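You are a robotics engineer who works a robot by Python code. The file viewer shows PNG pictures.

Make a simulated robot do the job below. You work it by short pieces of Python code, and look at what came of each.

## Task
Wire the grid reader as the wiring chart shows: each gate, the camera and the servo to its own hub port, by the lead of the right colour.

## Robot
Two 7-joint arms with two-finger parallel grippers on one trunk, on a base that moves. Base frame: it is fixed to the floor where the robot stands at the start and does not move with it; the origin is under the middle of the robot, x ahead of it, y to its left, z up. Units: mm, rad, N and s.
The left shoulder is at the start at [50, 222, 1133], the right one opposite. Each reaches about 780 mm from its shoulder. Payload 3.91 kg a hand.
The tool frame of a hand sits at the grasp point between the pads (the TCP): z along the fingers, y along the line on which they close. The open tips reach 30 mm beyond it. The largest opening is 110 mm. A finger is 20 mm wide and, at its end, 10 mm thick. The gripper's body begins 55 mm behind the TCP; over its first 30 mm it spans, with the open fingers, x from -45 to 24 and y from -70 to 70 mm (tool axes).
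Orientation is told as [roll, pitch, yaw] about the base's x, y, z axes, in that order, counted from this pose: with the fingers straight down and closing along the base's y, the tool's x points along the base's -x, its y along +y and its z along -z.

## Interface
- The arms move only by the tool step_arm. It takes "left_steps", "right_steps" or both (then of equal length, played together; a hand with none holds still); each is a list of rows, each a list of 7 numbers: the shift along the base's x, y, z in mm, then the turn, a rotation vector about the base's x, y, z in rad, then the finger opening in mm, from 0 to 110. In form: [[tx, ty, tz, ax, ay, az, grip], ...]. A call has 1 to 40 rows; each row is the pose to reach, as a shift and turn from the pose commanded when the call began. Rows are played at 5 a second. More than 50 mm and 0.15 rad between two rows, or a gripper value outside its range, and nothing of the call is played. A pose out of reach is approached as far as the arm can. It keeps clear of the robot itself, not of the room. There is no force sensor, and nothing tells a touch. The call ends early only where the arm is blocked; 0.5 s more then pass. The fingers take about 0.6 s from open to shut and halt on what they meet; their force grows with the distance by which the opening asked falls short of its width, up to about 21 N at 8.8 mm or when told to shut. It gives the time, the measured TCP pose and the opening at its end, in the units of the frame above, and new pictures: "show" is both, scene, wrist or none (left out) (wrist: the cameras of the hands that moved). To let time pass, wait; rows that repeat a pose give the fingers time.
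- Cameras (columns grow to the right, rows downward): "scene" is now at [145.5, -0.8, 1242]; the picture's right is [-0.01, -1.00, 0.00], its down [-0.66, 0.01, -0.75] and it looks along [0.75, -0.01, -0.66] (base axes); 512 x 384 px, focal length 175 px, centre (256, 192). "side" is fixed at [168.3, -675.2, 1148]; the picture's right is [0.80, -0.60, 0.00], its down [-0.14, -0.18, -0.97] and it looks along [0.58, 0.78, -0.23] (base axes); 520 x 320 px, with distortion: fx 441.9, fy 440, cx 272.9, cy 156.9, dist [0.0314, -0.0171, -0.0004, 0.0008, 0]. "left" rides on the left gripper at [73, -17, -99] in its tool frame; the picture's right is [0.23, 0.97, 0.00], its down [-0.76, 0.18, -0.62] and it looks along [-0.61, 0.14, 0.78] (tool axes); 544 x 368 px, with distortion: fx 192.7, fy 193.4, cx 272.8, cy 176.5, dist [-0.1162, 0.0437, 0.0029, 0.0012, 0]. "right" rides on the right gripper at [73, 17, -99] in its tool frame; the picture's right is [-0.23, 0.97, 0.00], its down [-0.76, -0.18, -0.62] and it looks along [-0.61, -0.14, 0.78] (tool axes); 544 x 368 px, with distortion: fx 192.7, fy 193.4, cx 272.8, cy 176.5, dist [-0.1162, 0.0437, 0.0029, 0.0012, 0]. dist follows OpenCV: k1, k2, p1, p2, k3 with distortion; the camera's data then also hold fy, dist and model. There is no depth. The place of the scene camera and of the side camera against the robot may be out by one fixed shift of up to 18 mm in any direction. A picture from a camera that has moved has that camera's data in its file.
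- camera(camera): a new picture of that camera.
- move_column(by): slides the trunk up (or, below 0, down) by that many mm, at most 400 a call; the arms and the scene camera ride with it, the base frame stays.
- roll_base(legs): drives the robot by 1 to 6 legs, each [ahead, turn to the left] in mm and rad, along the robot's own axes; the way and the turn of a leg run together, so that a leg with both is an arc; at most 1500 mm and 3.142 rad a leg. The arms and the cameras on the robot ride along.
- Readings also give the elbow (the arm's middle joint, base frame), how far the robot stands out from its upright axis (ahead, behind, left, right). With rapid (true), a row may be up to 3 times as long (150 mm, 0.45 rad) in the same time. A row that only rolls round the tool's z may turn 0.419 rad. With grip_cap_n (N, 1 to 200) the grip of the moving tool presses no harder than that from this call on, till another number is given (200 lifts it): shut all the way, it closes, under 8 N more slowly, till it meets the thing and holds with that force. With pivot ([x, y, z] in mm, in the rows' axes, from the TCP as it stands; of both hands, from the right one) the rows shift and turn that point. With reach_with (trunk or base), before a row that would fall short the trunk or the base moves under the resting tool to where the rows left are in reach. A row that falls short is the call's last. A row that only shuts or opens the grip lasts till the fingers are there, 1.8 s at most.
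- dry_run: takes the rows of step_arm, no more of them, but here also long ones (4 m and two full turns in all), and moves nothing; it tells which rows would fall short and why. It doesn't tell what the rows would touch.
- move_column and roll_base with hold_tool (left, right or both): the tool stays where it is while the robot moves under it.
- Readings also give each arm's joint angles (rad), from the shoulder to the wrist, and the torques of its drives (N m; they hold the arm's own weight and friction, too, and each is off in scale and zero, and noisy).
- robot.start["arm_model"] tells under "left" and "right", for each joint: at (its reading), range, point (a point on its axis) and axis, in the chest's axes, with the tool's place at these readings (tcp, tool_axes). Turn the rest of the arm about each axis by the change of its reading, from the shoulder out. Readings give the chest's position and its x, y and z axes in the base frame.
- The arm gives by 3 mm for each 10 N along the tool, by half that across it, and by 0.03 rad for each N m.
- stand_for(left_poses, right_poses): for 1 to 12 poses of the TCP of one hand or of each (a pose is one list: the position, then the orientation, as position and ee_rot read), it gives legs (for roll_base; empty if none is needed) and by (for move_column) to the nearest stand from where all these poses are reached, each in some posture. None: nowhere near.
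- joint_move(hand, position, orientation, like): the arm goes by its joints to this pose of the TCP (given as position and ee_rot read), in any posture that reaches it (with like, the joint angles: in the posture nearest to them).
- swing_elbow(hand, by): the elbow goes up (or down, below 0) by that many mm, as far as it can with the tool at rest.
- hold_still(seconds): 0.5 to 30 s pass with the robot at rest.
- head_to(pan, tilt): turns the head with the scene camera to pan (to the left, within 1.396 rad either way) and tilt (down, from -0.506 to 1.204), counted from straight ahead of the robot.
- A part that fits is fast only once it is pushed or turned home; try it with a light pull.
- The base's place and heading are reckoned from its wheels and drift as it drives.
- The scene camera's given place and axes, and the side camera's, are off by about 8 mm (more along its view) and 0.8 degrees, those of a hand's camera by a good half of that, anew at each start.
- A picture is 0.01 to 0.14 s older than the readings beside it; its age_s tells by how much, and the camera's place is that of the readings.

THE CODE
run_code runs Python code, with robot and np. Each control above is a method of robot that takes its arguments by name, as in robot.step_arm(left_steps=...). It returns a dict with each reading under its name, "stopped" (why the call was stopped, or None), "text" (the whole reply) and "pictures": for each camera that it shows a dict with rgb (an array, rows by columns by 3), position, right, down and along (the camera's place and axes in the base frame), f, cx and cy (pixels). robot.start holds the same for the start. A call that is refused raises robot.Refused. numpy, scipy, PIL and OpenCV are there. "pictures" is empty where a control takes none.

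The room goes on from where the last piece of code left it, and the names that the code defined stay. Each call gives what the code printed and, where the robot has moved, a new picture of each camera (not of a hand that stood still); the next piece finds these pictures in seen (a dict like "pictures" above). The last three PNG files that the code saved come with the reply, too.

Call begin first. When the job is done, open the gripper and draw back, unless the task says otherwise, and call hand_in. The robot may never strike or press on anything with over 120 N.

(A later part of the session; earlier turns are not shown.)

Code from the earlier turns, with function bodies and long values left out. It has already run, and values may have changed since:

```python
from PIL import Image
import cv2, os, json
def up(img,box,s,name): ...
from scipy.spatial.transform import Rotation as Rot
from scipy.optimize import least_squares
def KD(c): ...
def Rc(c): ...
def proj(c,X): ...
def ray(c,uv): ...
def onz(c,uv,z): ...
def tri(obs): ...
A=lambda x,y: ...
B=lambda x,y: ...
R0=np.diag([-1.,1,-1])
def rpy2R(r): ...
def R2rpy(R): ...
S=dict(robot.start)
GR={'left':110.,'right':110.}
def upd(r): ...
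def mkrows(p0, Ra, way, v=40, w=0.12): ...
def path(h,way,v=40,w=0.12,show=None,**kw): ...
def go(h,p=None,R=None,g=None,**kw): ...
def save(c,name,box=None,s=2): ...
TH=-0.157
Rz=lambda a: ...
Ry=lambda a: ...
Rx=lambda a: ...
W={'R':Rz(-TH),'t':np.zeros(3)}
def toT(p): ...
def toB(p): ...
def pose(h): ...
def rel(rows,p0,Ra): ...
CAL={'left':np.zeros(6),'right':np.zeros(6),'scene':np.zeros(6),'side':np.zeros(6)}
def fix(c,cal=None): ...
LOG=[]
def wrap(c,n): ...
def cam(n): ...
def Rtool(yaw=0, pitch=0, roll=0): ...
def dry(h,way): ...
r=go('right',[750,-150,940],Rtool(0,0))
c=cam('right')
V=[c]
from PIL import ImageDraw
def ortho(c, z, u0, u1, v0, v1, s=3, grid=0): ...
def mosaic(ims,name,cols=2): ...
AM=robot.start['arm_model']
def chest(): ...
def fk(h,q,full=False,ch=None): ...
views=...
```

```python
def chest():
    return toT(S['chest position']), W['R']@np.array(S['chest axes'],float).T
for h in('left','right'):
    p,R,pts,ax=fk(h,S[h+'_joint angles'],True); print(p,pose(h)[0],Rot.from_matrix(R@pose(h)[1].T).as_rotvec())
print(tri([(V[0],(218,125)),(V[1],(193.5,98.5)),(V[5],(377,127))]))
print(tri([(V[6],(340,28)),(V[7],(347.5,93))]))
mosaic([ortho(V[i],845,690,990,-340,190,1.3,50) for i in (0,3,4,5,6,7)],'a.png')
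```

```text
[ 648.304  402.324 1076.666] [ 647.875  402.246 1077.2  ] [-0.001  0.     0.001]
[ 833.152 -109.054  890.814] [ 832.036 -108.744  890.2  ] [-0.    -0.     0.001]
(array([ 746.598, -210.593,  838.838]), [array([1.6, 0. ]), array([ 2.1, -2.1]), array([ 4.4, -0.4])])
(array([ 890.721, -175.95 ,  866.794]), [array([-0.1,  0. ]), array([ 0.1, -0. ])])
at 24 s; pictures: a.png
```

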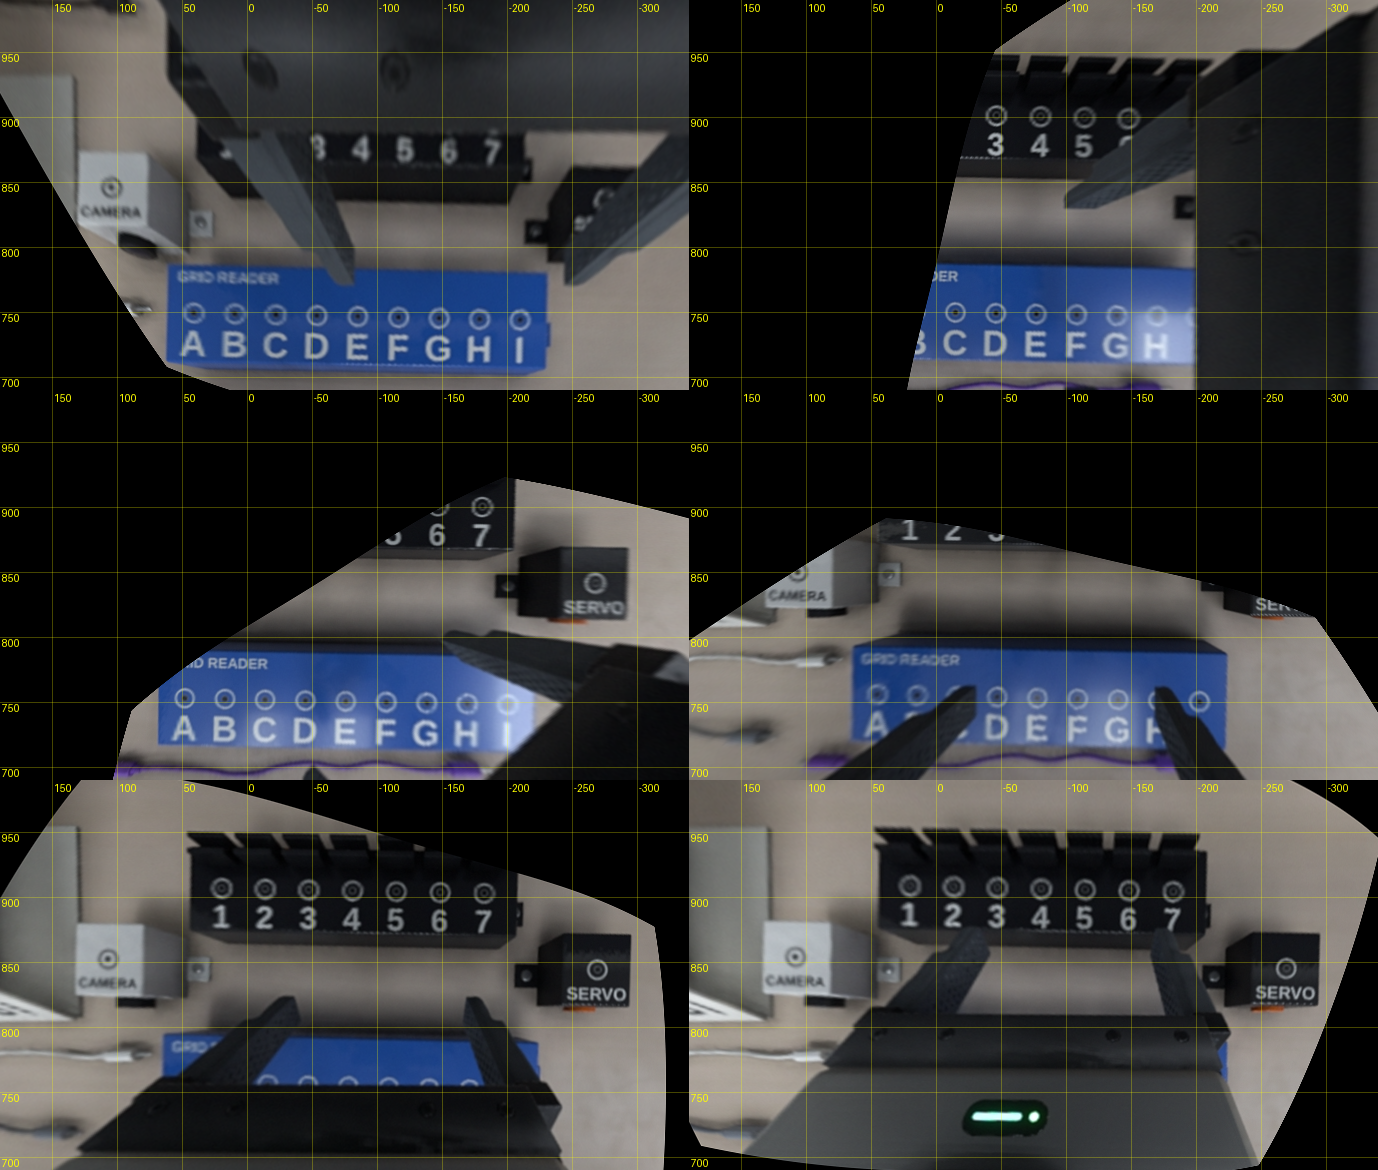

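```python
SK={}
for i,n in enumerate('ABCDEFGHI'): SK[n]=np.array([752-0.55*i,45-31.3*i,843.])
for i in range(7): SK[str(i+1)]=np.array([906-0.55*i,20-33.7*i,845.])
SK['cam']=np.array([851,107,845.]); SK['servo']=np.array([843,-268,845.])
def ringtpl(s=4,r=7.0,w=1.1,h=10):
    a=(np.arange(int(2*h*s))+.5)/s-h; rr=np.hypot(*np.meshgrid(a,a))
    return np.exp(-0.5*((rr-r)/w)**2).astype(np.float32)
def findring(c,n,X=None,srch=8,s=4):
    X=SK[n] if X is None else X
    d=X-c['position']
    if d@np.array(c['along'])/np.linalg.norm(d)<0.45: return None
    uv=proj(c,X+np.array([[9,0,0],[-9,0,0],[0,9,0],[0,-9,0]])); H,Wd=c['rgb'].shape[:2]
    if uv.min()<1 or uv[:,0].max()>Wd-2 or uv[:,1].max()>H-2: return None
    h=10+srch
    im=ortho(c,X[2],X[0]-h,X[0]+h,X[1]-h,X[1]+h,s).astype(np.float32)
    g=im[...,:2].mean(2)
    if n=='cam': g=-g
    g=g-cv2.GaussianBlur(g,(0,0),3*s)
    T=ringtpl(s); T=T-cv2.GaussianBlur(T,(0,0),3*s)
    m=cv2.matchTemplate(g,T,cv2.TM_CCOEFF_NORMED); iy,ix=np.unravel_index(m.argmax(),m.shape)
    if not(0<iy<m.shape[0]-1 and 0<ix<m.shape[1]-1): return None
    f=lambda a,b,c_:0.5*(a-c_)/(a-2*b+c_)
    y=iy+f(*m[iy-1:iy+2,ix]); x=ix+f(*m[iy,ix-1:ix+2])
    Y=np.array([X[0]+srch-y/s,X[1]+srch-x/s,X[2]])
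    return proj(c,Y)[0],float(m.max()),Y
def detect(c,th=0.6,srch=8):
    o={}
    for n in SK:
        r=findring(fix(c),n,srch=srch)
        if r and r[1]>th: o[n]=r[0]
    return o
for c in V:
    print({n:round(r[1],2) for n in SK for r in [findring(c,n)] if r})
    c['obs']=detect(c)
def bundle(V,hands,sp=0.4,sr=0.001,verbose=True,freecal=True):
    names=sorted({n for c in V for n in c['obs']}); nh=len(hands)
    x0=np.r_[np.concatenate([CAL[h] for h in hands]),np.concatenate([SK[n] for n in names]),np.zeros(6*len(V))]
    def un(x): return {h:x[6*i:6*i+6] for i,h in enumerate(hands)},dict(zip(names,x[6*nh:6*nh+3*len(names)].reshape(-1,3))),x[6*nh+3*len(names):].reshape(-1,6)
    def res(x):
        cal,sk,dv=un(x); r=[]
        for c,d in zip(V,dv):
            if not c['obs']: continue
            cc=fix(c,cal[c['name']]+d)
            r.append(((proj(cc,[sk[n] for n in c['obs']])-np.array(list(c['obs'].values())))/0.2).ravel())
        r.append((dv/np.r_[[sp]*3,[sr]*3]).ravel())
        for h in hands: r.append(cal[h]/np.r_[[5]*3,[.01]*3] if freecal else (cal[h]-CAL[h])/np.r_[[.01]*3,[1e-5]*3])
        return np.concatenate(r)
    o=least_squares(res,x0,loss='soft_l1',x_scale='jac',max_nfev=40); cal,sk,dv=un(o.x)
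    n=sum(2*len(c['obs']) for c in V)
    if verbose:
        print('rms px',np.sqrt(np.mean(o.fun[:n]**2))*.2,'max',np.abs(o.fun[:n]).max()*.2); print(cal); print(dv*np.r_[1,1,1,1e3,1e3,1e3])
        C=np.linalg.inv(o.jac.T@o.jac); print('sd',np.sqrt(np.diag(C))[:6*nh+3])
    return cal,sk
cal,sk=bundle(V,['right'])
for n in sk: print(n,sk[n])
```

```text
{'A': 0.92, 'B': 0.91, 'C': 0.92, 'D': 0.97, 'E': 0.97, 'F': 0.97, 'G': 0.97, 'H': 0.96, 'I': 0.96, '2': 0.3, '3': 0.27, '4': 0.31, '5': 0.28, 'cam': 0.78, 'servo': 0.58}
{'B': 0.93, 'C': 0.95, 'D': 0.95, 'E': 0.95, 'F': 0.95, 'G': 0.95, 'H': 0.96, 'I': 0.96, '1': 0.59, '2': 0.42, '3': 0.32, '4': 0.61, '5': 0.59, '6': 0.6, '7': 0.65, 'servo': 0.35}
{'D': 0.93, 'E': 0.94, 'F': 0.96, 'G': 0.97, 'H': 0.95, 'I': 0.91, '2': 0.95, '3': 0.94, '4': 0.89, '6': 0.75, '7': 0.23, 'servo': 0.22}
{'C': 0.94, 'D': 0.95, 'E': 0.95, 'F': 0.97, 'G': 0.92, 'H': 0.86, 'I': 0.32, '3': 0.92, '4': 0.93, '5': 0.93, '6': 0.92, '7': 0.37, 'servo': 0.19}
{'A': 0.95, 'B': 0.96, 'C': 0.96, 'D': 0.96, 'E': 0.97, 'F': 0.97, 'G': 0.95, 'H': 0.93, 'I': 0.9, '7': 0.89, 'servo': 0.93}
{'A': 0.88, 'B': 0.88, 'C': 0.39, 'D': 0.95, 'E': 0.96, 'F': 0.96, 'G': 0.97, 'H': 0.52, 'I': 0.95}
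{'A': 0.34, 'B': 0.16, 'C': 0.57, 'D': 0.58, 'E': 0.57, 'F': 0.56, 'G': 0.54, 'H': 0.5, 'I': 0.32, '1': 0.94, '2': 0.95, '3': 0.95, '4': 0.94, '5': 0.96, '6': 0.96, '7': 0.94, 'cam': 0.78, 'servo': 0.95}
{'A': 0.22, 'B': 0.22, 'C': 0.29, 'D': 0.26, 'E': 0.25, 'G': 0.25, '1': 0.93, '2': 0.94, '3': 0.94, '4': 0.94, '5': 0.97, '6': 0.96, '7': 0.94, 'cam': 0.76, 'servo': 0.96}
rms px 0.04194489184087111 max 0.1559686615000544
{'right': array([ 4.707, -0.223, -4.867, -0.007, -0.006, -0.005])}
[[ 0.233  0.843 -0.248 -0.387  0.16   0.65 ]
 [ 0.141 -0.547  0.358  0.072  0.185 -0.213]
 [-0.089  0.231 -0.205 -0.241 -0.16   0.225]
 [-0.521 -0.161  0.165  0.149 -0.318 -0.949]
 [ 0.12   0.21   0.303 -0.213  0.142 -0.142]
 [-0.049 -0.352 -0.218  0.409 -0.237  0.358]
 [ 0.005 -0.137 -0.36   0.248  0.104 -0.162]
 [ 0.021  0.123  0.186 -0.09   0.06   0.051]]
sd [0.403 0.576 1.071 0.002 0.002 0.002 2.669 3.905 4.37 ]
1 [911.309  25.053 839.035]
2 [910.647 -10.635 839.051]
3 [909.923 -46.36  839.161]
4 [909.306 -82.073 839.067]
5 [ 908.668 -117.797  839.119]
6 [ 908.025 -153.462  839.081]
7 [ 907.267 -189.181  839.177]
A [751.86   52.187 839.801]
B [751.321  19.249 839.901]
C [750.731 -13.348 839.85 ]
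D [750.154 -46.287 839.819]
E [749.516 -79.09  839.786]
F [ 748.9   -112.035  839.709]
G [ 748.254 -144.916  839.703]
H [ 747.626 -177.731  839.643]
I [ 747.013 -210.72   839.622]
cam [852.865 118.533 839.473]
servo [ 845.684 -280.641  839.45 ]
at 24 s; pictures: none, as the robot has not moved
```

```python
CAL.update(cal); SK.update(sk)
go('right',[760,-200,930],Rtool(0,30,180))
go('right',[660,-200,865],Rtool(0,10,180)); c=cam('right'); PL1=c
mosaic([ortho(c,807,640,710,-240,-130,8,10)],'a.png')
go('right',[660,-200,930],Rtool(0,10,180))
way=[([600,-350,950],Rtool(140,15))]
t=dry('right',way)['text'];print(t)
if t.startswith('every'):
    path('right',way); c=cam('right'); save(c,'b.png',(0,0,544,260),2)
```

```text
every row is in reach
at 30 s; pictures: scene, right, side, a.png, b.png
```

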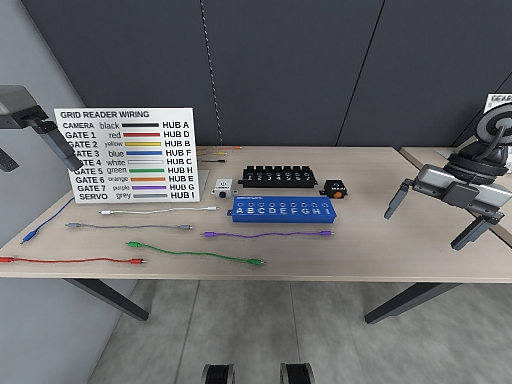

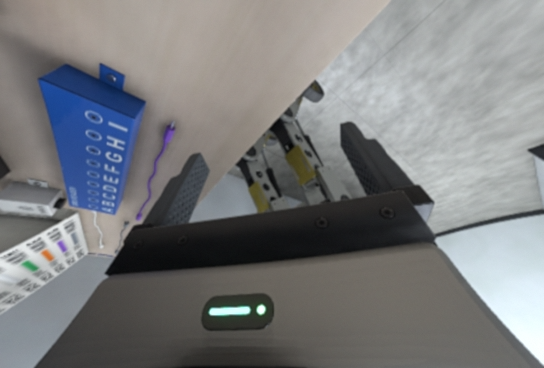

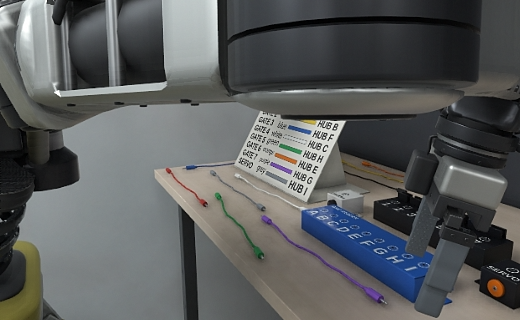

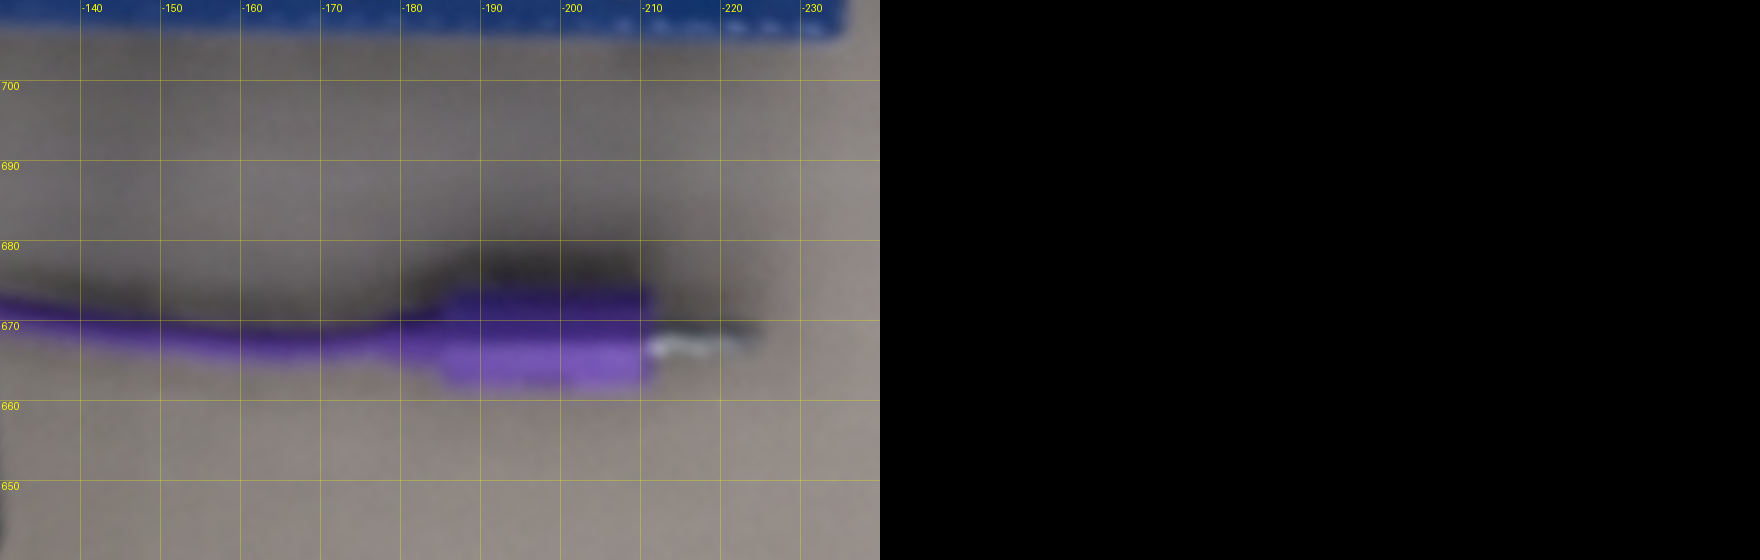

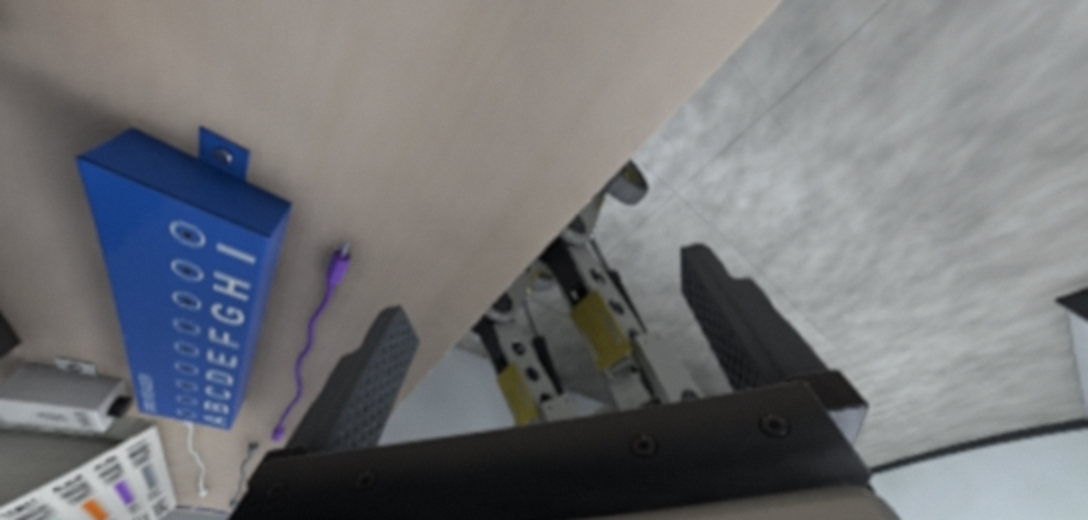

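```python
for way in ([([450,-350,950],Rtool(110,55))],[([480,-330,950],Rtool(100,55))],[([500,-300,950],Rtool(110,45))]):
    t=dry('right',way)['text'];print(t)
    if t.startswith('every'):
        path('right',way); c=cam('right'); BODY=c; 
        im=Image.fromarray(c['rgb']).resize((1088,736),Image.BICUBIC); d=ImageDraw.Draw(im)
        for z in (500,650,800,950):
            for u in (232,332,432,532):
                x,y=(proj(c,[u,-100,z])[0]+.5)*2; d.ellipse([x-3,y-3,x+3,y+3],fill='red'); d.text((x+4,y),f'{u},{z}',fill='yellow')
        im.rotate(180).save('a.png'); break
```

```text
every row is in reach
at 32 s; pictures: scene, right, side, a.png
```

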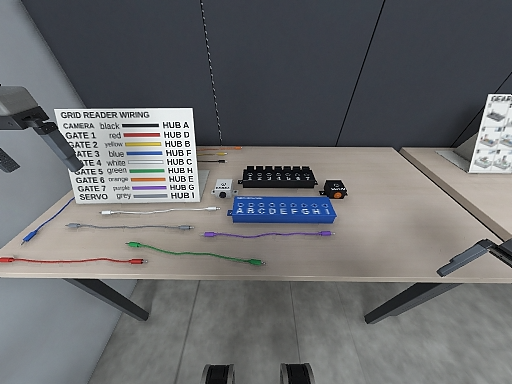

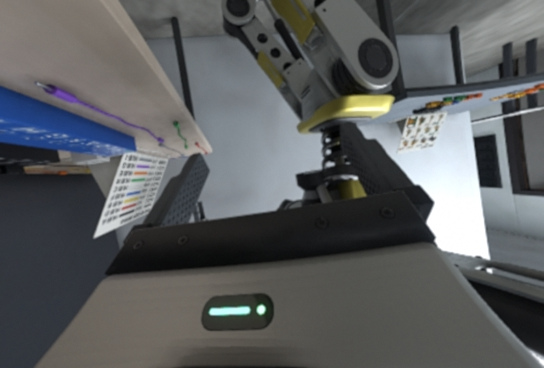

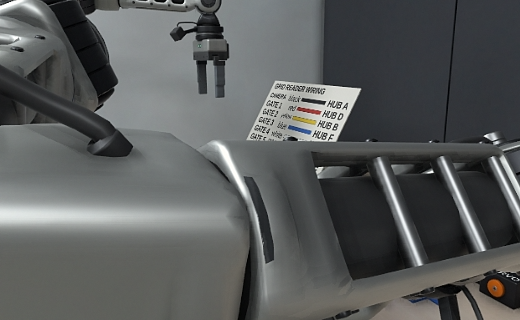

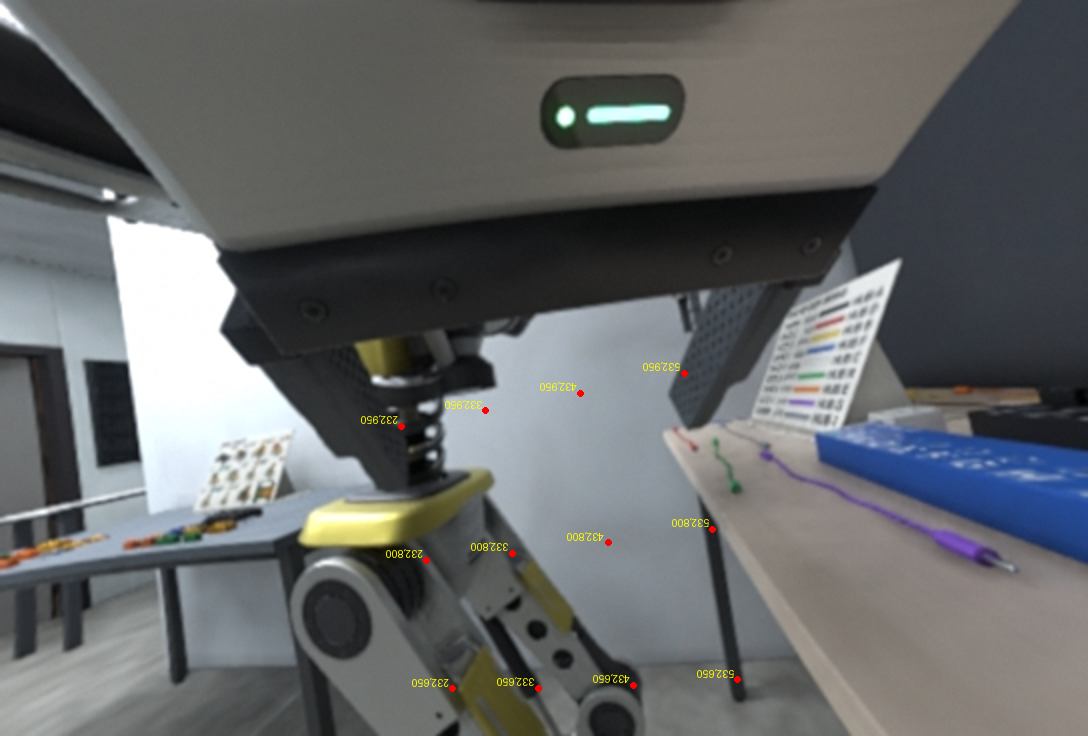

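```python
path('right',[([560,-380,1020],Rtool(140,15)),([600,-380,1020],Rtool(180,0))])
go('left',[560,380,1060],Rtool(0,0))
r=upd(robot.roll_base(legs=[[130,0]])); print(chest()); print(S['robot x, y, heading'])
V1=V; V=[]
views=[([860,-200,930],Rtool(-180,-30)),([830,-80,900],Rtool(-180,-50)),([760,-80,960],Rtool(-180,-25)),([800,-50,1000],Rtool(-180,-10)),([850,-40,900],Rtool(-230,15)),([900,-20,900],Rtool(-270,30)),([880,-120,900],Rtool(-270,35)),([780,-100,900],Rtool(-250,20)),([800,-100,930],Rtool(-180,0)),([820,-120,920],Rtool(-90,-10)),([830,-150,980],Rtool(-45,0)),([860,-100,960],Rtool(0,0)),([760,-150,890],Rtool(0,35))]
for p,R in views:
    t=dry('right',[(p,R)])['text']
    if t.startswith('every'):
        go('right',p,R); V.append(cam('right')); print(S['right_joint angles'])
    else: print(p,t[:300])
for c in V: c['obs']=detect(c,0.8,12); print(list(c['obs']))
cal,sk=bundle(V,['right'])
for n in sk: print(n,sk[n],sk[n]-SK[n])
```

```text
(array([ 363.398,   -0.183, 1135.3  ]), array([[ 1.   , -0.004,  0.001],
       [ 0.004,  1.   , -0.   ],
       [-0.   ,  0.   ,  1.   ]]))
[363.1, -55.8, -0.155]
[1.691, 0.881, -1.876, 1.977, -2.091, 1.143, 1.255]
[1.501, 0.534, -1.916, 2.105, -2.712, 1.422, 1.834]
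[1.653, 0.586, -1.679, 2.203, -1.988, 1.504, 1.651]
[1.696, 0.433, -1.559, 1.801, -1.614, 1.574, 1.367]
[1.435, 0.34, -1.541, 1.295, -1.442, 1.457, 1.817]
[1.346, 0.379, -1.438, 1.206, -1.4, 1.168, 2.304]
[1.26, 0.705, -1.361, 1.41, -1.3, 1.164, 2.143]
[1.388, 0.73, -1.515, 1.798, -1.456, 1.312, 2.257]
[1.529, 0.557, -1.566, 1.752, -1.602, 1.564, 1.194]
[1.449, 0.679, -1.518, 1.712, -1.578, 1.407, -0.541]
off target right [-2.907 -0.429 -2.   ] 0.003
time: 57.4
left_position: [744.2, 267.2, 1060.4]
left_ee_rot: [0.0, 0.0, -0.155]
left_finger_gap: 109.8
left_joint angles: [-0.075, 1.827, 0.307, 2.047, 1.904, -1.651, 0.539]
left_joint torques: [5.19, 8.56, 6.38, -2.25, 0.08, 0.07, 0.1]
left_elbow: [510.3, 437.4, 1218.8]
right_position: [793.4, -277.9, 978.0]
right_ee_rot: [0.001, 0.0, -0.94]
right_finger_gap: 109.9
right_joint angles: [1.59, 0.656, -1.506, 1.681, -1.546, 1.644, -1.33]
right_joint torques: [15.31, 0.81, 7.91, 0.01, -0.03, -0.05, 0.03]
right_elbow: [592.2, -484.3, 1146.7]
right joints allow a turn about the tool's z of: [4.363
[1.59, 0.656, -1.506, 1.681, -1.546, 1.644, -1.33]
[1.559, 0.454, -1.52, 1.463, -1.587, 1.613, -2.128]
[1.395, 0.864, -1.785, 2.347, -2.524, 1.408, -1.51]
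['1', '2', '3', '4', '5', '6', '7']
['1', '2', '3', '4', '5', '6', '7', 'servo']
['C', 'D', 'E', 'F', 'G', 'I', '1', '2', '3', '4', '5', '6', 'servo']
['C', 'D', 'E', 'F', 'I', '1', '2', '3', '4', '5', 'servo']
['C', 'E', 'F', 'G', '1', '2', '3', '4']
['A', 'B', 'C', '1', '2', '3', '4']
['E', 'F', 'G', '5', '6', '7']
['D', 'E', 'F', 'G', '4', '5']
['D', 'E', 'F', 'G', '1', '2', 'servo']
['C', 'D', 'E', 'F', 'G', 'H', '3', '4', '5']
['F', 'G', 'H', 'I', '2', '3', '4', '5', '6', '7']
['H', 'I', '1', '3', '4', '5', '6', '7', 'servo']
['C', 'D', 'E', 'F', 'G', 'H', 'I']
rms px 0.06539388689191171 max 0.18074312684819915
{'right': array([ 3.945,  0.275, -5.715, -0.006, -0.005, -0.005])}
[[-0.281  0.17  -0.105 -0.224 -0.242 -0.672]
 [ 0.343 -0.397  0.056  0.358  0.242  0.274]
 [ 0.636  0.763  0.304 -0.603  0.393 -0.016]
 [-0.077 -0.125 -0.335  0.748 -0.187  0.436]
 [-0.047 -0.876  0.111  0.42   0.073  0.37 ]
 [-0.071  0.113 -0.81  -0.133 -0.167  0.475]
 [ 0.136  0.038  0.144 -0.01   0.22   0.028]
 [ 0.009  0.075  0.473 -0.241  0.881 -1.071]
 [-0.223  0.485 -0.156 -0.502 -0.767 -0.139]
 [ 0.023 -0.223  0.306  0.011  0.022 -0.278]
 [ 0.318 -0.287 -0.059  0.158  0.069  1.005]
 [-0.005  0.655 -1.042 -0.034 -0.075 -0.228]
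 [-0.933 -0.211  0.203  0.052 -0.458 -0.302]]
code9:53: RuntimeWarning: invalid value encountered in sqrt
  C=np.linalg.inv(o.jac.T@o.jac); print('sd',np.sqrt(np.diag(C))[:6*nh+3])
sd [0.263 0.426 0.517 0.001 0.001 0.001 0.341 0.457 0.562]
1 [912.245  25.404 839.452] [0.936 0.351 0.418]
2 [911.607 -10.441 839.653] [0.961 0.194 0.602]
3 [910.929 -46.197 839.862] [1.006 0.163 0.701]
4 [910.234 -82.009 840.011] [0.928 0.064 0.944]
5 [ 909.706 -117.665  839.94 ] [1.038 0.132 0.821]
6 [ 908.971 -153.318  840.121] [0.946 0.143 1.04 ]
7 [ 908.27  -188.894  840.328] [1.004 0.287 1.151]
A [732.884  82.421 822.024] [-18.977  30.234 -17.778]
B [735.712  39.785 825.175] [-15.61   20.536 -14.726]
C [751.764 -13.222 839.802] [ 1.032  0.126 -0.048]
D [751.163 -46.28  839.914] [1.009 0.008 0.095]
E [750.609 -79.255 839.918] [ 1.093 -0.165  0.132]
F [ 750.028 -112.339  839.987] [ 1.128 -0.304  0.278]
G [ 749.41  -145.311  840.059] [ 1.155 -0.395  0.357]
H [ 748.91  -178.111  839.894] [ 1.284 -0.38   0.251]
I [ 748.385 -211.272  840.006] [ 1.371 -0.552  0.385]
servo [ 847.08  -280.85   840.258] [ 1.396 -0.209  0.808]
at 61 s; pictures: scene, right, left, side
```

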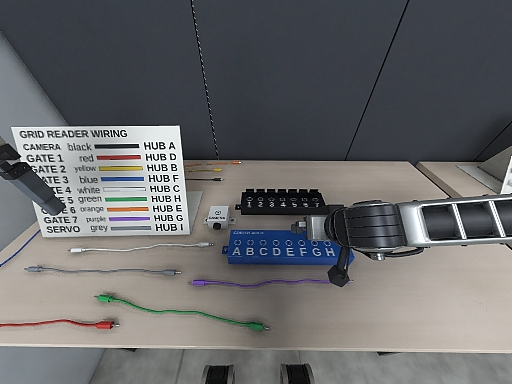

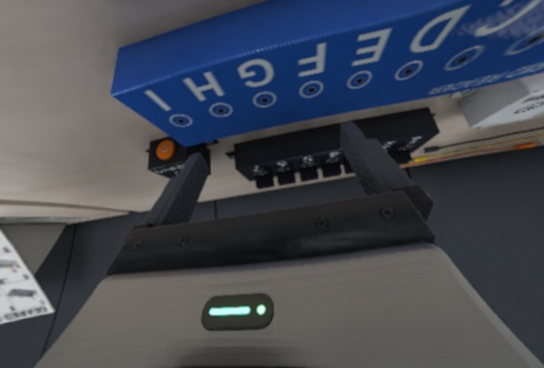

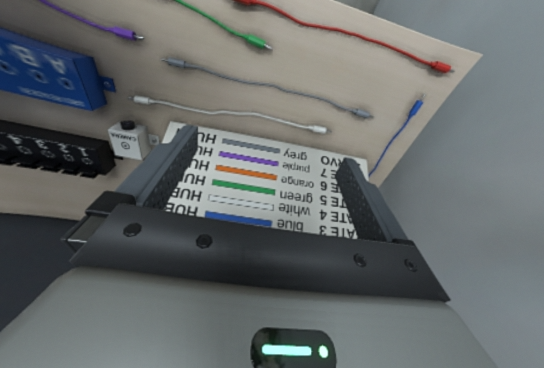

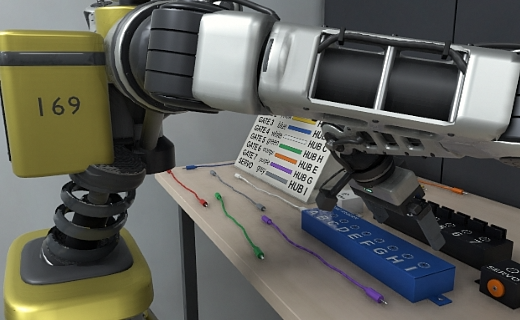

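```python
CAL.update(cal); sk.pop('A'); sk.pop('B'); SK['A']+=[1,.2,0]; SK['B']+=[1,.2,0]; SK['cam']+=[1,.4,0.3]; SK.update(sk)
path('right',[([740,-200,980],Rtool(0,20)),([640,-420,1020],Rtool(-90,0))])
VL=[]
go('left',[680,200,1000],Rtool(0,0))
views=[([770,60,960],Rtool(0,0)),([780,-20,910],Rtool(0,0)),([870,30,930],Rtool(0,0)),([850,-60,990],Rtool(-20,-10)),([770,20,895],Rtool(0,35)),([770,-90,900],Rtool(0,35)),([790,-20,910],Rtool(45,10)),([800,-30,910],Rtool(90,-20)),([790,-80,910],Rtool(90,-45)),([800,20,940],Rtool(135,-15)),([800,30,920],Rtool(180,-35)),([760,0,980],Rtool(170,-15))]
for p,R in views:
    t=dry('left',[(p,R)])['text']
    if t.startswith('every'):
        go('left',p,R); VL.append(cam('left')); print(S['left_joint angles'],S['left_elbow'])
    else: print(p,t[:300])
for c in VL: c['obs']=detect(c,0.8,12); print(list(c['obs']))
cal,sk=bundle(V+VL,['right','left'])
for n in sk: print(n,sk[n],sk[n]-SK[n])
```

```text
[770, 60, 960] left hand would fall short: row 1 (row 1: joint 1, 2 at its end (1 is at the shoulder); short by 55.0 mm and 0.0 rad; another posture of the arm reaches the last pose; with reach_with the robot looks for a place from which the rows are in reach)
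[780, -20, 910] left hand would fall short: row 1 (row 1: joint 1, 2 at its end (1 is at the shoulder); short by 145.0 mm and 0.0 rad; another posture of the arm reaches the last pose; with reach_with the robot looks for a place from which the rows are in reach)
[870, 30, 930] left hand would fall short: row 1 (row 1: joint 1, 2 at its end (1 is at the shoulder); short by 139.0 mm and 0.0 rad; another posture of the arm reaches the last pose; with reach_with the robot looks for a place from which the rows are in reach)
[850, -60, 990] left hand would fall short: row 1 (row 1: joint 1, 2 at its end (1 is at the shoulder); short by 201.0 mm and 0.262 rad; another posture of the arm reaches the last pose; with reach_with the robot looks for a place from which the rows are in reach)
[770, 20, 895] left hand would fall short: row 1 (row 1: joint 1, 2 at its end (1 is at the shoulder); short by 106.0 mm and 0.279 rad; another posture of the arm reaches the last pose; with reach_with the robot looks for a place from which the rows are in reach)
[770, -90, 900] left hand would fall short: row 1 (row 1: joint 1, 2 at its end (1 is at the shoulder); short by 205.0 mm and 0.384 rad; another posture of the arm reaches the last pose; with reach_with the robot looks for a place from which the rows are in reach)
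[790, -20, 910] left hand would fall short: row 1 (row 1: joint 1, 2 at its end (1 is at the shoulder); short by 154.0 mm and 0.471 rad; another posture of the arm reaches the last pose; with reach_with the robot looks for a place from which the rows are in reach)
[800, -30, 910] left hand would fall short: row 1 (row 1: joint 1, 2 at its end (1 is at the shoulder); short by 138.0 mm and 0.803 rad; another posture of the arm reaches the last pose; with reach_with the robot looks for a place from which the rows are in reach)
[790, -80, 910] left hand would fall short: row 1 (row 1: joint 1, 2 at its end (1 is at the shoulder); short by 153.0 mm and 0.82 rad; another posture of the arm reaches the last pose; with reach_with the robot looks for a place from which the rows are in reach)
[800, 20, 940] left hand would fall short: row 1 (row 1: joint 1, 2 at its end (1 is at the shoulder); short by 73.0 mm and 0.733 rad; another posture of the arm reaches the last pose; with reach_with the robot looks for a place from which the rows are in reach)
[800, 30, 920] left hand would fall short: row 1 (row 1: joint 1, 7 at its end (1 is at the shoulder); short by 111.0 mm and 1.553 rad; another posture of the arm reaches the last pose; with reach_with the robot looks for a place from which the rows are in reach)
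[760, 0, 980] left hand would fall short: row 1 (row 1: joint 2, 7 at its end (1 is at the shoulder); short by 99.0 mm and 1.344 rad; another posture of the arm reaches the last pose; with reach_with the robot looks for a place from which the rows are in reach)
rms px 0.06539390648166277 max 0.18074316642190524
{'right': array([ 3.945,  0.275, -5.715, -0.006, -0.005, -0.005]), 'left': array([ 0.,  0., -0.,  0.,  0., -0.])}
[[-0.281  0.17  -0.105 -0.224 -0.242 -0.672]
 [ 0.343 -0.397  0.056  0.358  0.242  0.274]
 [ 0.636  0.763  0.304 -0.603  0.393 -0.016]
 [-0.077 -0.125 -0.335  0.748 -0.187  0.436]
 [-0.047 -0.876  0.111  0.42   0.073  0.37 ]
 [-0.071  0.113 -0.81  -0.133 -0.167  0.475]
 [ 0.136  0.038  0.144 -0.01   0.22   0.028]
 [ 0.009  0.075  0.473 -0.241  0.881 -1.071]
 [-0.223  0.485 -0.156 -0.502 -0.767 -0.139]
 [ 0.023 -0.223  0.306  0.011  0.022 -0.278]
 [ 0.318 -0.287 -0.059  0.158  0.069  1.005]
 [-0.005  0.655 -1.042 -0.034 -0.075 -0.228]
 [-0.933 -0.211  0.203  0.052 -0.458 -0.302]]
sd [0.263 0.426 0.517 0.001 0.001 0.001 5.    5.    5.    0.01  0.01  0.01  0.341 0.457 0.562]
1 [912.245  25.404 839.452] [ 0. -0. -0.]
2 [911.607 -10.441 839.653] [ 0. -0. -0.]
3 [910.929 -46.197 839.862] [ 0. -0. -0.]
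4 [910.234 -82.009 840.011] [ 0.  0. -0.]
5 [ 909.706 -117.665  839.94 ] [ 0.  0. -0.]
6 [ 908.971 -153.318  840.121] [ 0.  0. -0.]
7 [ 908.27  -188.894  840.328] [ 0.  0. -0.]
A [752.052  53.894 838.837] [-0.808  1.507 -0.965]
B [754.036  17.381 841.163] [ 1.715 -2.068  1.262]
C [751.764 -13.222 839.802] [ 0. -0. -0.]
D [751.163 -46.28  839.914] [ 0. -0. -0.]
E [750.609 -79.255 839.918] [ 0. -0. -0.]
F [ 750.028 -112.339  839.987] [ 0.  0. -0.]
G [ 749.41  -145.311  840.059] [ 0.  0. -0.]
H [ 748.91  -178.111  839.894] [ 0.  0. -0.]
I [ 748.385 -211.272  840.006] [ 0.  0. -0.]
servo [ 847.08  -280.85   840.258] [ 0.  0. -0.]
at 66 s; pictures: scene, right, left, side
```

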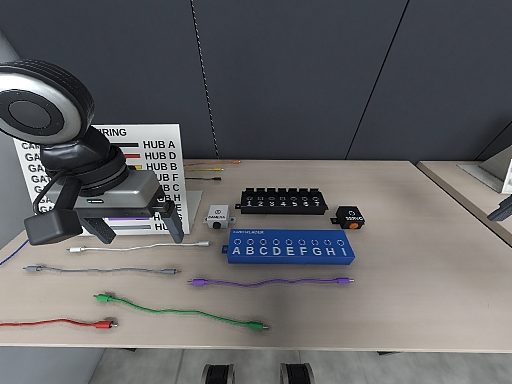

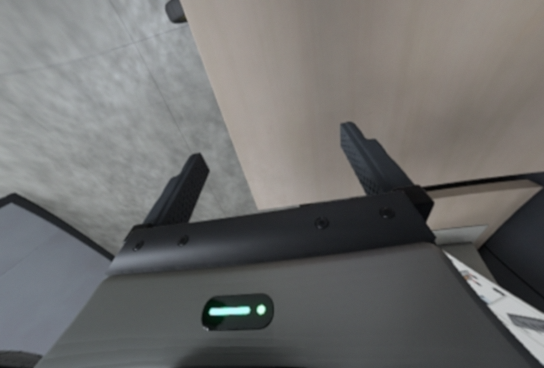

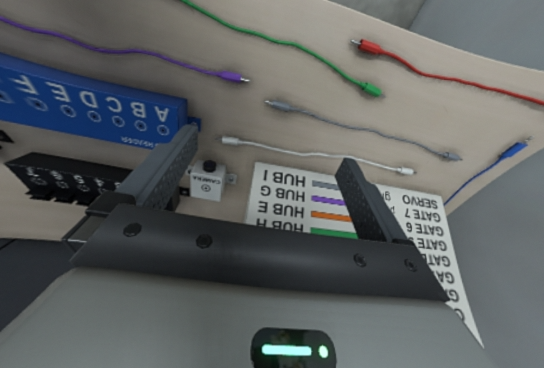

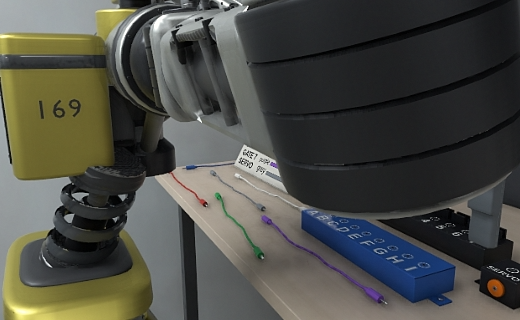

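```python
def ik(h,p,R,q0,ch=None,wq=2.0):
    rg=np.array(AM[h]['range']); q0=np.clip(np.array(q0,float),rg[:,0]+.03,rg[:,1]-.03)
    def res(q):
        pp,RR=fk(h,q,ch=ch); return np.r_[pp-p,300*Rot.from_matrix(RR@R.T).as_rotvec(),wq*(q-q0)]
    o=least_squares(res,q0,bounds=(rg[:,0]+.02,rg[:,1]-.02)); return o.x,np.linalg.norm(o.fun[:6])
print(S['right_joint angles'],S['left_joint angles'])
pt=np.array([620,330,1080.])
for q0 in ([1.6,.9,1.5,2,1.5,1.6,0],[1.6,.9,1.5,2,-1.5,-1.6,0],[1.6,.9,1.5,2,1.5,-1.6,0],[1.6,.9,-1.5,2,1.5,-1.6,0]):
    for yaw in (0,90):
        q,e=ik('left',pt,Rtool(yaw,0),q0); print(yaw,q,round(e,1),fk('left',q,True)[2][3])
```

```text
[1.682, 1.751, -1.386, 2.154, -1.417, 1.831, -1.145] [-0.565, 2.37, 0.654, 2.313, 2.037, -1.098, 1.103]
0 [ 1.602 -0.381  1.029  2.292  1.158  1.987  1.137] 45.7 [ 694.647  129.687 1154.673]
90 [ 1.602 -0.381  1.029  2.292  1.158  1.987  2.708] 45.8 [ 694.647  129.686 1154.669]
0 [ 1.601 -0.381  1.029  2.292 -1.983 -1.987 -2.004] 45.7 [ 694.654  129.688 1154.58 ]
90 [ 1.601 -0.381  1.029  2.292 -1.983 -1.987 -0.433] 45.7 [ 694.654  129.688 1154.576]
0 [ 0.19   1.679  0.338  2.325  2.026 -1.868  0.828] 0.1 [ 422.215  518.677 1177.118]
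90 [ 0.265  1.71   0.248  2.325  2.035 -1.839  2.383] 0.1 [ 417.633  517.562 1185.127]
0 [ 1.851  1.531 -1.273  2.325  1.998 -1.972  0.88 ] 0.0 [ 439.16   520.178 1149.852]
90 [ 1.866  1.531 -1.288  2.325  1.999 -1.972  2.45 ] 0.1 [ 439.033  520.182 1149.993]
at 66 s; pictures: none, as the robot has not moved
```

```python
def jmove(h,p,R,q0):
    q,e=ik(h,np.array(p,float),R,q0); print('ik',q,e)
    r=upd(robot.joint_move(hand=h,position=[float(a) for a in toB(p)],orientation=[float(a) for a in R2rpy(W['R'].T@R)],like=[float(a) for a in q])); print(S[h+'_joint angles'],pose(h)[0]); return r
go('left',[600,340,1040],Rtool(0,0))
try:
    r=jmove('left',[620,330,1030],Rtool(45,0),[1.7,1.4,-1.4,2.2,-1.3,1.8,-1.5])
except robot.Refused as e: print('refused',e)
```

```text
ik [ 1.729  1.612 -1.372  2.413 -1.304  1.81  -1.527] 0.006962003346520281
[1.632, 0.925, -0.791, 2.529, 2.264, -2.03, -3.03] [ 573.024  204.815 1036.5  ]
at 73 s; pictures: scene, left, side
```

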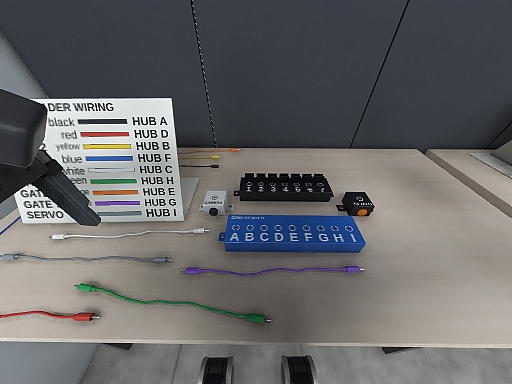

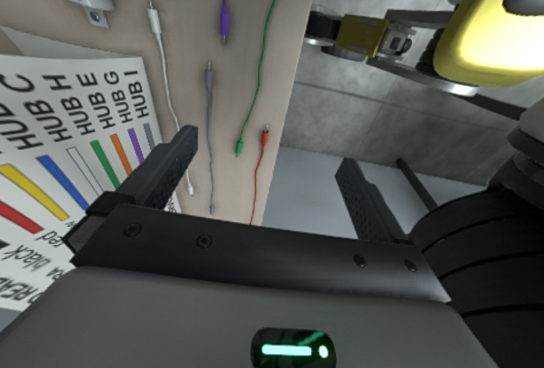

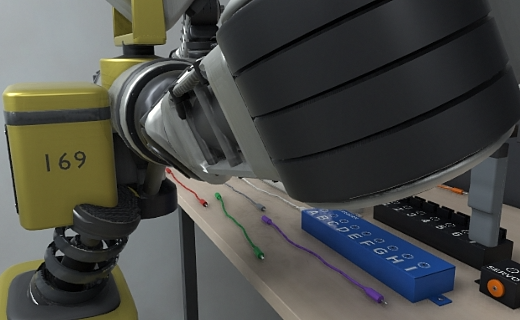

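```python
print(r['text']); print(pose('left'),R2rpy(pose('left')[1]),chest())
```

```text
time: 73.5
left_position: [598.0, 112.7, 1036.5]
left_ee_rot: [-0.056, -0.049, 1.344]
left_finger_gap: 109.8
left_joint angles: [1.632, 0.925, -0.791, 2.529, 2.264, -2.03, -3.03]
left_joint torques: [5.68, -0.04, 3.6, -3.27, -0.04, 0.07, 0.17]
left_elbow: [665.4, 353.9, 1100.8]
right_position: [568.7, -514.9, 1021.2]
right_ee_rot: [-0.005, 0.004, -1.729]
right_finger_gap: 109.9
right_joint angles: [0.787, 1.831, -0.419, 2.07, -1.211, 1.815, -1.175]
right_joint torques: [5.04, 8.26, 7.22, -1.74, 0.05, -0.06, 0.1]
right_elbow: [296.1, -565.5, 1134.7]
trunk travel left (down, up): [-317.0, 166.0]
robot x, y, heading: [360.0, -57.0, -0.152]
stands out: [348.0, 293.0, 521.0, 578.0]
chest position: [359.5, -55.9, 1074.7]
chest axes: [[0.9883, -0.1526, 0.0], [0.1526, 0.9883, 0.0], [0.0, 0.0, 1.0]]
head pan, tilt: [0.002, 0.719]
(array([ 573.024,  204.815, 1036.5  ]), array([[-0.07 , -0.996,  0.059],
       [-0.996,  0.072,  0.045],
       [-0.049, -0.056, -0.997]])) [-0.056 -0.049  1.501] (array([ 363.819,    0.997, 1074.7  ]), array([[ 1.   , -0.004,  0.   ],
       [ 0.004,  1.   ,  0.   ],
       [ 0.   ,  0.   ,  1.   ]]))
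at 73 s; pictures: none, as the robot has not moved
```

```python
upd(robot.move_column(by=60)); print(chest()[0],pose('left')[0],pose('right')[0])
way=[([690,130,1030],Rtool(120,0))]
print(dry('left',way)['text'])
path('left',way); print(S['left_joint angles'],S['left_elbow'])
path('left',[([700,100,1010],Rtool(220,0)),([700,100,1010],Rtool(300,0)),([700,100,1010],Rtool(360,0))]); print(S['left_joint angles'],S['left_elbow'],chest()[0])
print(S['right_joint angles'])
```

```text
[ 362.977    0.56  1132.3  ] [ 574.121  204.28  1095.6  ] [ 642.036 -419.169 1080.7  ]
every row is in reach
[1.616, 0.724, -1.299, 2.187, 1.78, -1.796, -2.705] [702.4, 300.9, 1151.1]
[1.82, 0.641, -1.593, 2.126, 1.81, -1.569, 1.489] [708.1, 277.5, 1198.4] [ 363.663    0.062 1134.6  ]
[0.789, 1.834, -0.422, 2.072, -1.21, 1.812, -1.175]
at 84 s; pictures: scene, right, left, side
```

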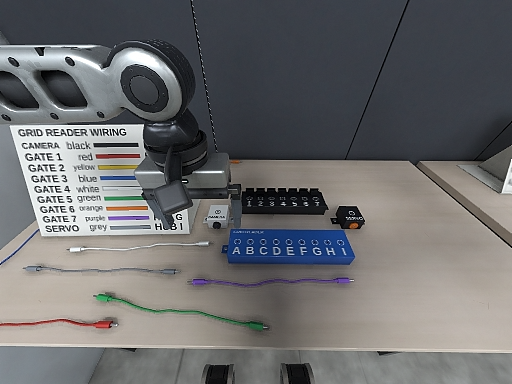

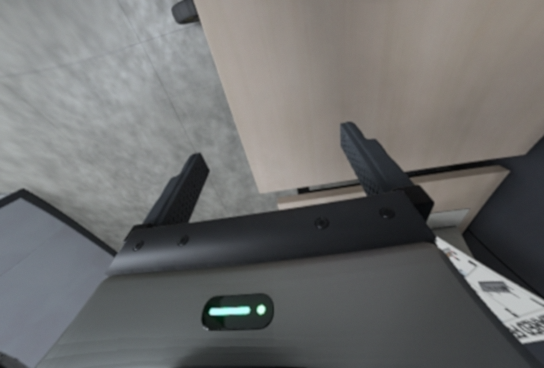

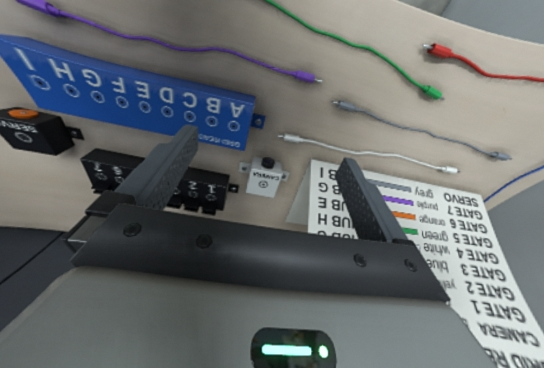

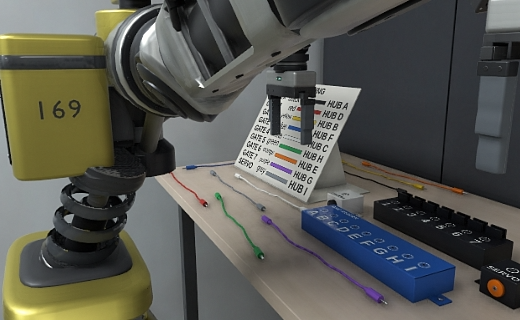

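```python
VL=[]
views=[([770,60,960],Rtool(0,0)),([780,-20,910],Rtool(0,0)),([870,30,930],Rtool(0,0)),([850,-60,990],Rtool(-20,-10)),([770,20,895],Rtool(0,35)),([770,-90,900],Rtool(0,35)),([790,-20,910],Rtool(45,10)),([800,-30,910],Rtool(70,-20)),([790,-80,910],Rtool(80,-45)),([780,-20,950],Rtool(0,0)),([800,-40,920],Rtool(-60,10)),([800,0,940],Rtool(-120,0)),([800,30,920],Rtool(-180,-35)),([760,0,980],Rtool(-170,-15)),([760,0,980],Rtool(-80,0))]
for p,R in views:
    t=dry('left',[(p,R)])['text']
    if t.startswith('every'):
        go('left',p,R); VL.append(cam('left')); print(S['left_joint angles'],S['left_elbow'])
    else: print(p,t[:200])
for c in VL: c['obs']=detect(c,0.75,12); print(list(c['obs']))
cal,sk=bundle(V+VL,['right','left'])
for n in sk: print(n,sk[n],sk[n]-SK[n])
```

```text
[1.707, 0.45, -1.682, 1.81, 1.677, -1.489, 1.342] [732.6, 223.3, 1170.6]
[1.635, 0.169, -1.751, 1.574, 1.634, -1.403, 1.398] [739.9, 146.6, 1147.5]
[1.623, 0.206, -1.705, 1.251, 1.663, -1.471, 1.028] [738.1, 151.8, 1147.1]
[1.676, -0.171, -1.604, 0.801, 1.78, -1.744, 0.628] [717.3, 42.8, 1164.6]
[1.672, 0.262, -1.972, 2.077, 0.869, -1.395, 1.977] [740.3, 168.2, 1160.0]
[1.625, -0.087, -1.866, 1.74, 0.983, -1.463, 1.948] [727.1, 66.8, 1147.2]
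[1.522, 0.12, -1.648, 1.567, 1.381, -1.592, 2.238] [735.8, 126.8, 1121.6]
[1.374, 0.293, -1.449, 1.503, 1.609, -1.363, 2.393] [733.7, 177.6, 1075.6]
[1.148, 0.342, -1.3, 1.557, 1.662, -1.038, 2.421] [716.6, 199.5, 1022.1]
[1.532, 0.185, -1.504, 1.583, 1.534, -1.627, 1.391] [741.5, 144.6, 1125.0]
[1.48, 0.209, -1.552, 1.587, 1.424, -1.403, 0.326] [741.7, 155.3, 1105.3]
[1.552, 0.234, -1.564, 1.55, 1.55, -1.573, -0.78] [740.0, 160.9, 1130.7]
[1.674, 0.346, -1.881, 2.026, 0.915, -1.384, -1.326] [734.4, 196.2, 1160.6]
[1.74, 0.251, -1.649, 1.866, 1.466, -1.543, -1.356] [738.3, 163.8, 1187.3]
[1.686, 0.267, -1.585, 1.71, 1.688, -1.571, 0.052] [738.3, 171.3, 1165.5]
['A', 'B', 'C', 'D', 'E', 'F', 'G', 'H', '1', '3']
['A', 'B', 'C', 'D', 'E', 'F', 'G', 'H', 'I', '1', '4', '5']
['1', '2', '4', '5', '6', '7']
['A', 'B', 'C', 'D', 'E', 'F', 'G', 'H', 'I', '1', '2', '3', '4', '5', '6', '7', 'servo']
['A', 'B', 'C', 'D', 'E', 'F']
['B', 'C', 'D', 'E', 'F', 'G', 'H', 'I']
['A', 'B', 'C', 'D', 'E', '1', '2', '4', '5', '6']
['A', 'B', 'C', 'D', 'E', 'F', '4', '5', '6']
['D', 'E', 'F', 'G', 'H', 'I', '5', '6', '7']
['A', 'B', 'C', 'D', 'E', 'F', 'G', 'H', 'I', '5', 'servo']
['C', 'D', 'E', '1', '2', '4']
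['A', 'B', 'C', 'D', 'E', 'F', 'G', '1', '2', '3', '4', '5']
['A', 'B', 'C', 'D', 'E', 'I', '1', '2', '3', '4', '5', '6', '7', 'servo']
['A', 'B', 'C', 'D', 'E', 'F', '2', '3', '4', '5', '6', '7', 'servo']
['A', 'B', 'C', 'D', 'E', 'F', 'G', '1', '2']
rms px 0.07810079110859947 max 0.38955362615268996
{'right': array([ 3.749,  0.015, -5.812, -0.007, -0.005, -0.004]), 'left': array([ 1.838, -2.889,  0.637, -0.002, -0.002, -0.   ])}
[[-0.153  0.008 -0.14  -0.03  -0.122 -0.862]
 [ 0.304 -0.578  0.279  0.426  0.21   0.666]
 [ 0.512  0.703  0.214 -0.468  0.136  0.175]
 [-0.202 -0.237 -0.542  0.952 -0.443  0.344]
 [-0.334 -0.774  0.183  0.144 -0.205 -0.006]
 [-0.293  0.396 -0.591 -0.505 -0.327  0.472]
 [-0.07   0.12   0.31  -0.178  0.148 -0.259]
 [-0.048  0.28   0.61  -0.384  0.817 -1.445]
 [-0.378  0.337 -0.323 -0.535 -0.84  -0.458]
 [ 0.407 -0.352  0.106  0.424  0.328 -0.031]
 [ 0.87  -0.26  -0.115  0.215  0.241  1.365]
 [ 0.455  0.964 -0.824 -0.057  0.258  0.171]
 [-0.391 -0.295  0.259  0.086 -0.294 -0.329]
 [-0.078  0.314 -1.239  0.493 -0.751 -1.403]
 [ 0.623  0.147 -0.093  0.145  0.402 -0.256]
 [ 0.222 -0.417  0.169  0.372  0.411  0.074]
 [-0.446 -0.628  0.748 -0.005 -0.381 -0.254]
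 [ 0.169 -0.503 -0.291  0.445  0.084 -0.467]
 [-0.374  0.007 -0.26   0.021 -0.524  0.63 ]
 [-1.314  0.987 -0.164 -0.307  0.19  -0.093]
 [ 0.174  0.25   1.606 -0.783  0.805 -0.718]
 [ 0.826  0.087  0.124 -0.24   0.513  0.424]
 [-1.    -0.46  -0.202  0.916 -0.667 -1.655]
 [-0.521  0.001 -0.216 -0.291 -0.534  0.433]
 [-1.079  0.688  0.231 -1.991 -0.683  0.225]
 [ 0.517 -0.76   0.056  1.97   0.575  1.913]
 [ 0.422  0.289  0.44  -1.001 -0.045  0.347]
 [ 0.425 -0.062 -0.122  0.081  0.476  0.478]]
sd [0.265 0.368 0.396 0.001 0.001 0.001 0.241 0.298 0.417 0.001 0.001 0.001 0.243 0.238 0.382]
1 [912.796  25.489 839.576] [0.55  0.085 0.124]
2 [912.153 -10.201 839.586] [ 0.546  0.239 -0.067]
3 [911.45  -45.935 839.668] [ 0.521  0.262 -0.194]
4 [910.743 -81.787 839.742] [ 0.509  0.222 -0.269]
5 [ 910.183 -117.503  839.674] [ 0.477  0.162 -0.267]
6 [ 909.496 -153.155  839.718] [ 0.524  0.163 -0.404]
7 [ 908.804 -188.78   839.826] [ 0.534  0.114 -0.503]
A [753.193  53.323 839.591] [ 0.332  0.936 -0.211]
B [752.577  20.219 839.553] [ 0.256  0.77  -0.348]
C [751.992 -12.677 839.611] [ 0.228  0.546 -0.191]
D [751.374 -45.791 839.631] [ 0.211  0.488 -0.283]
E [750.774 -78.779 839.618] [ 0.165  0.476 -0.3  ]
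F [ 750.2   -111.9    839.611] [ 0.173  0.439 -0.376]
G [ 749.589 -144.963  839.684] [ 0.179  0.348 -0.375]
H [ 749.069 -177.83   839.538] [ 0.159  0.281 -0.356]
I [ 748.502 -210.97   839.61 ] [ 0.117  0.301 -0.397]
servo [ 847.313 -281.035  839.568] [ 0.233 -0.185 -0.69 ]
at 111 s; pictures: scene, left, side
```

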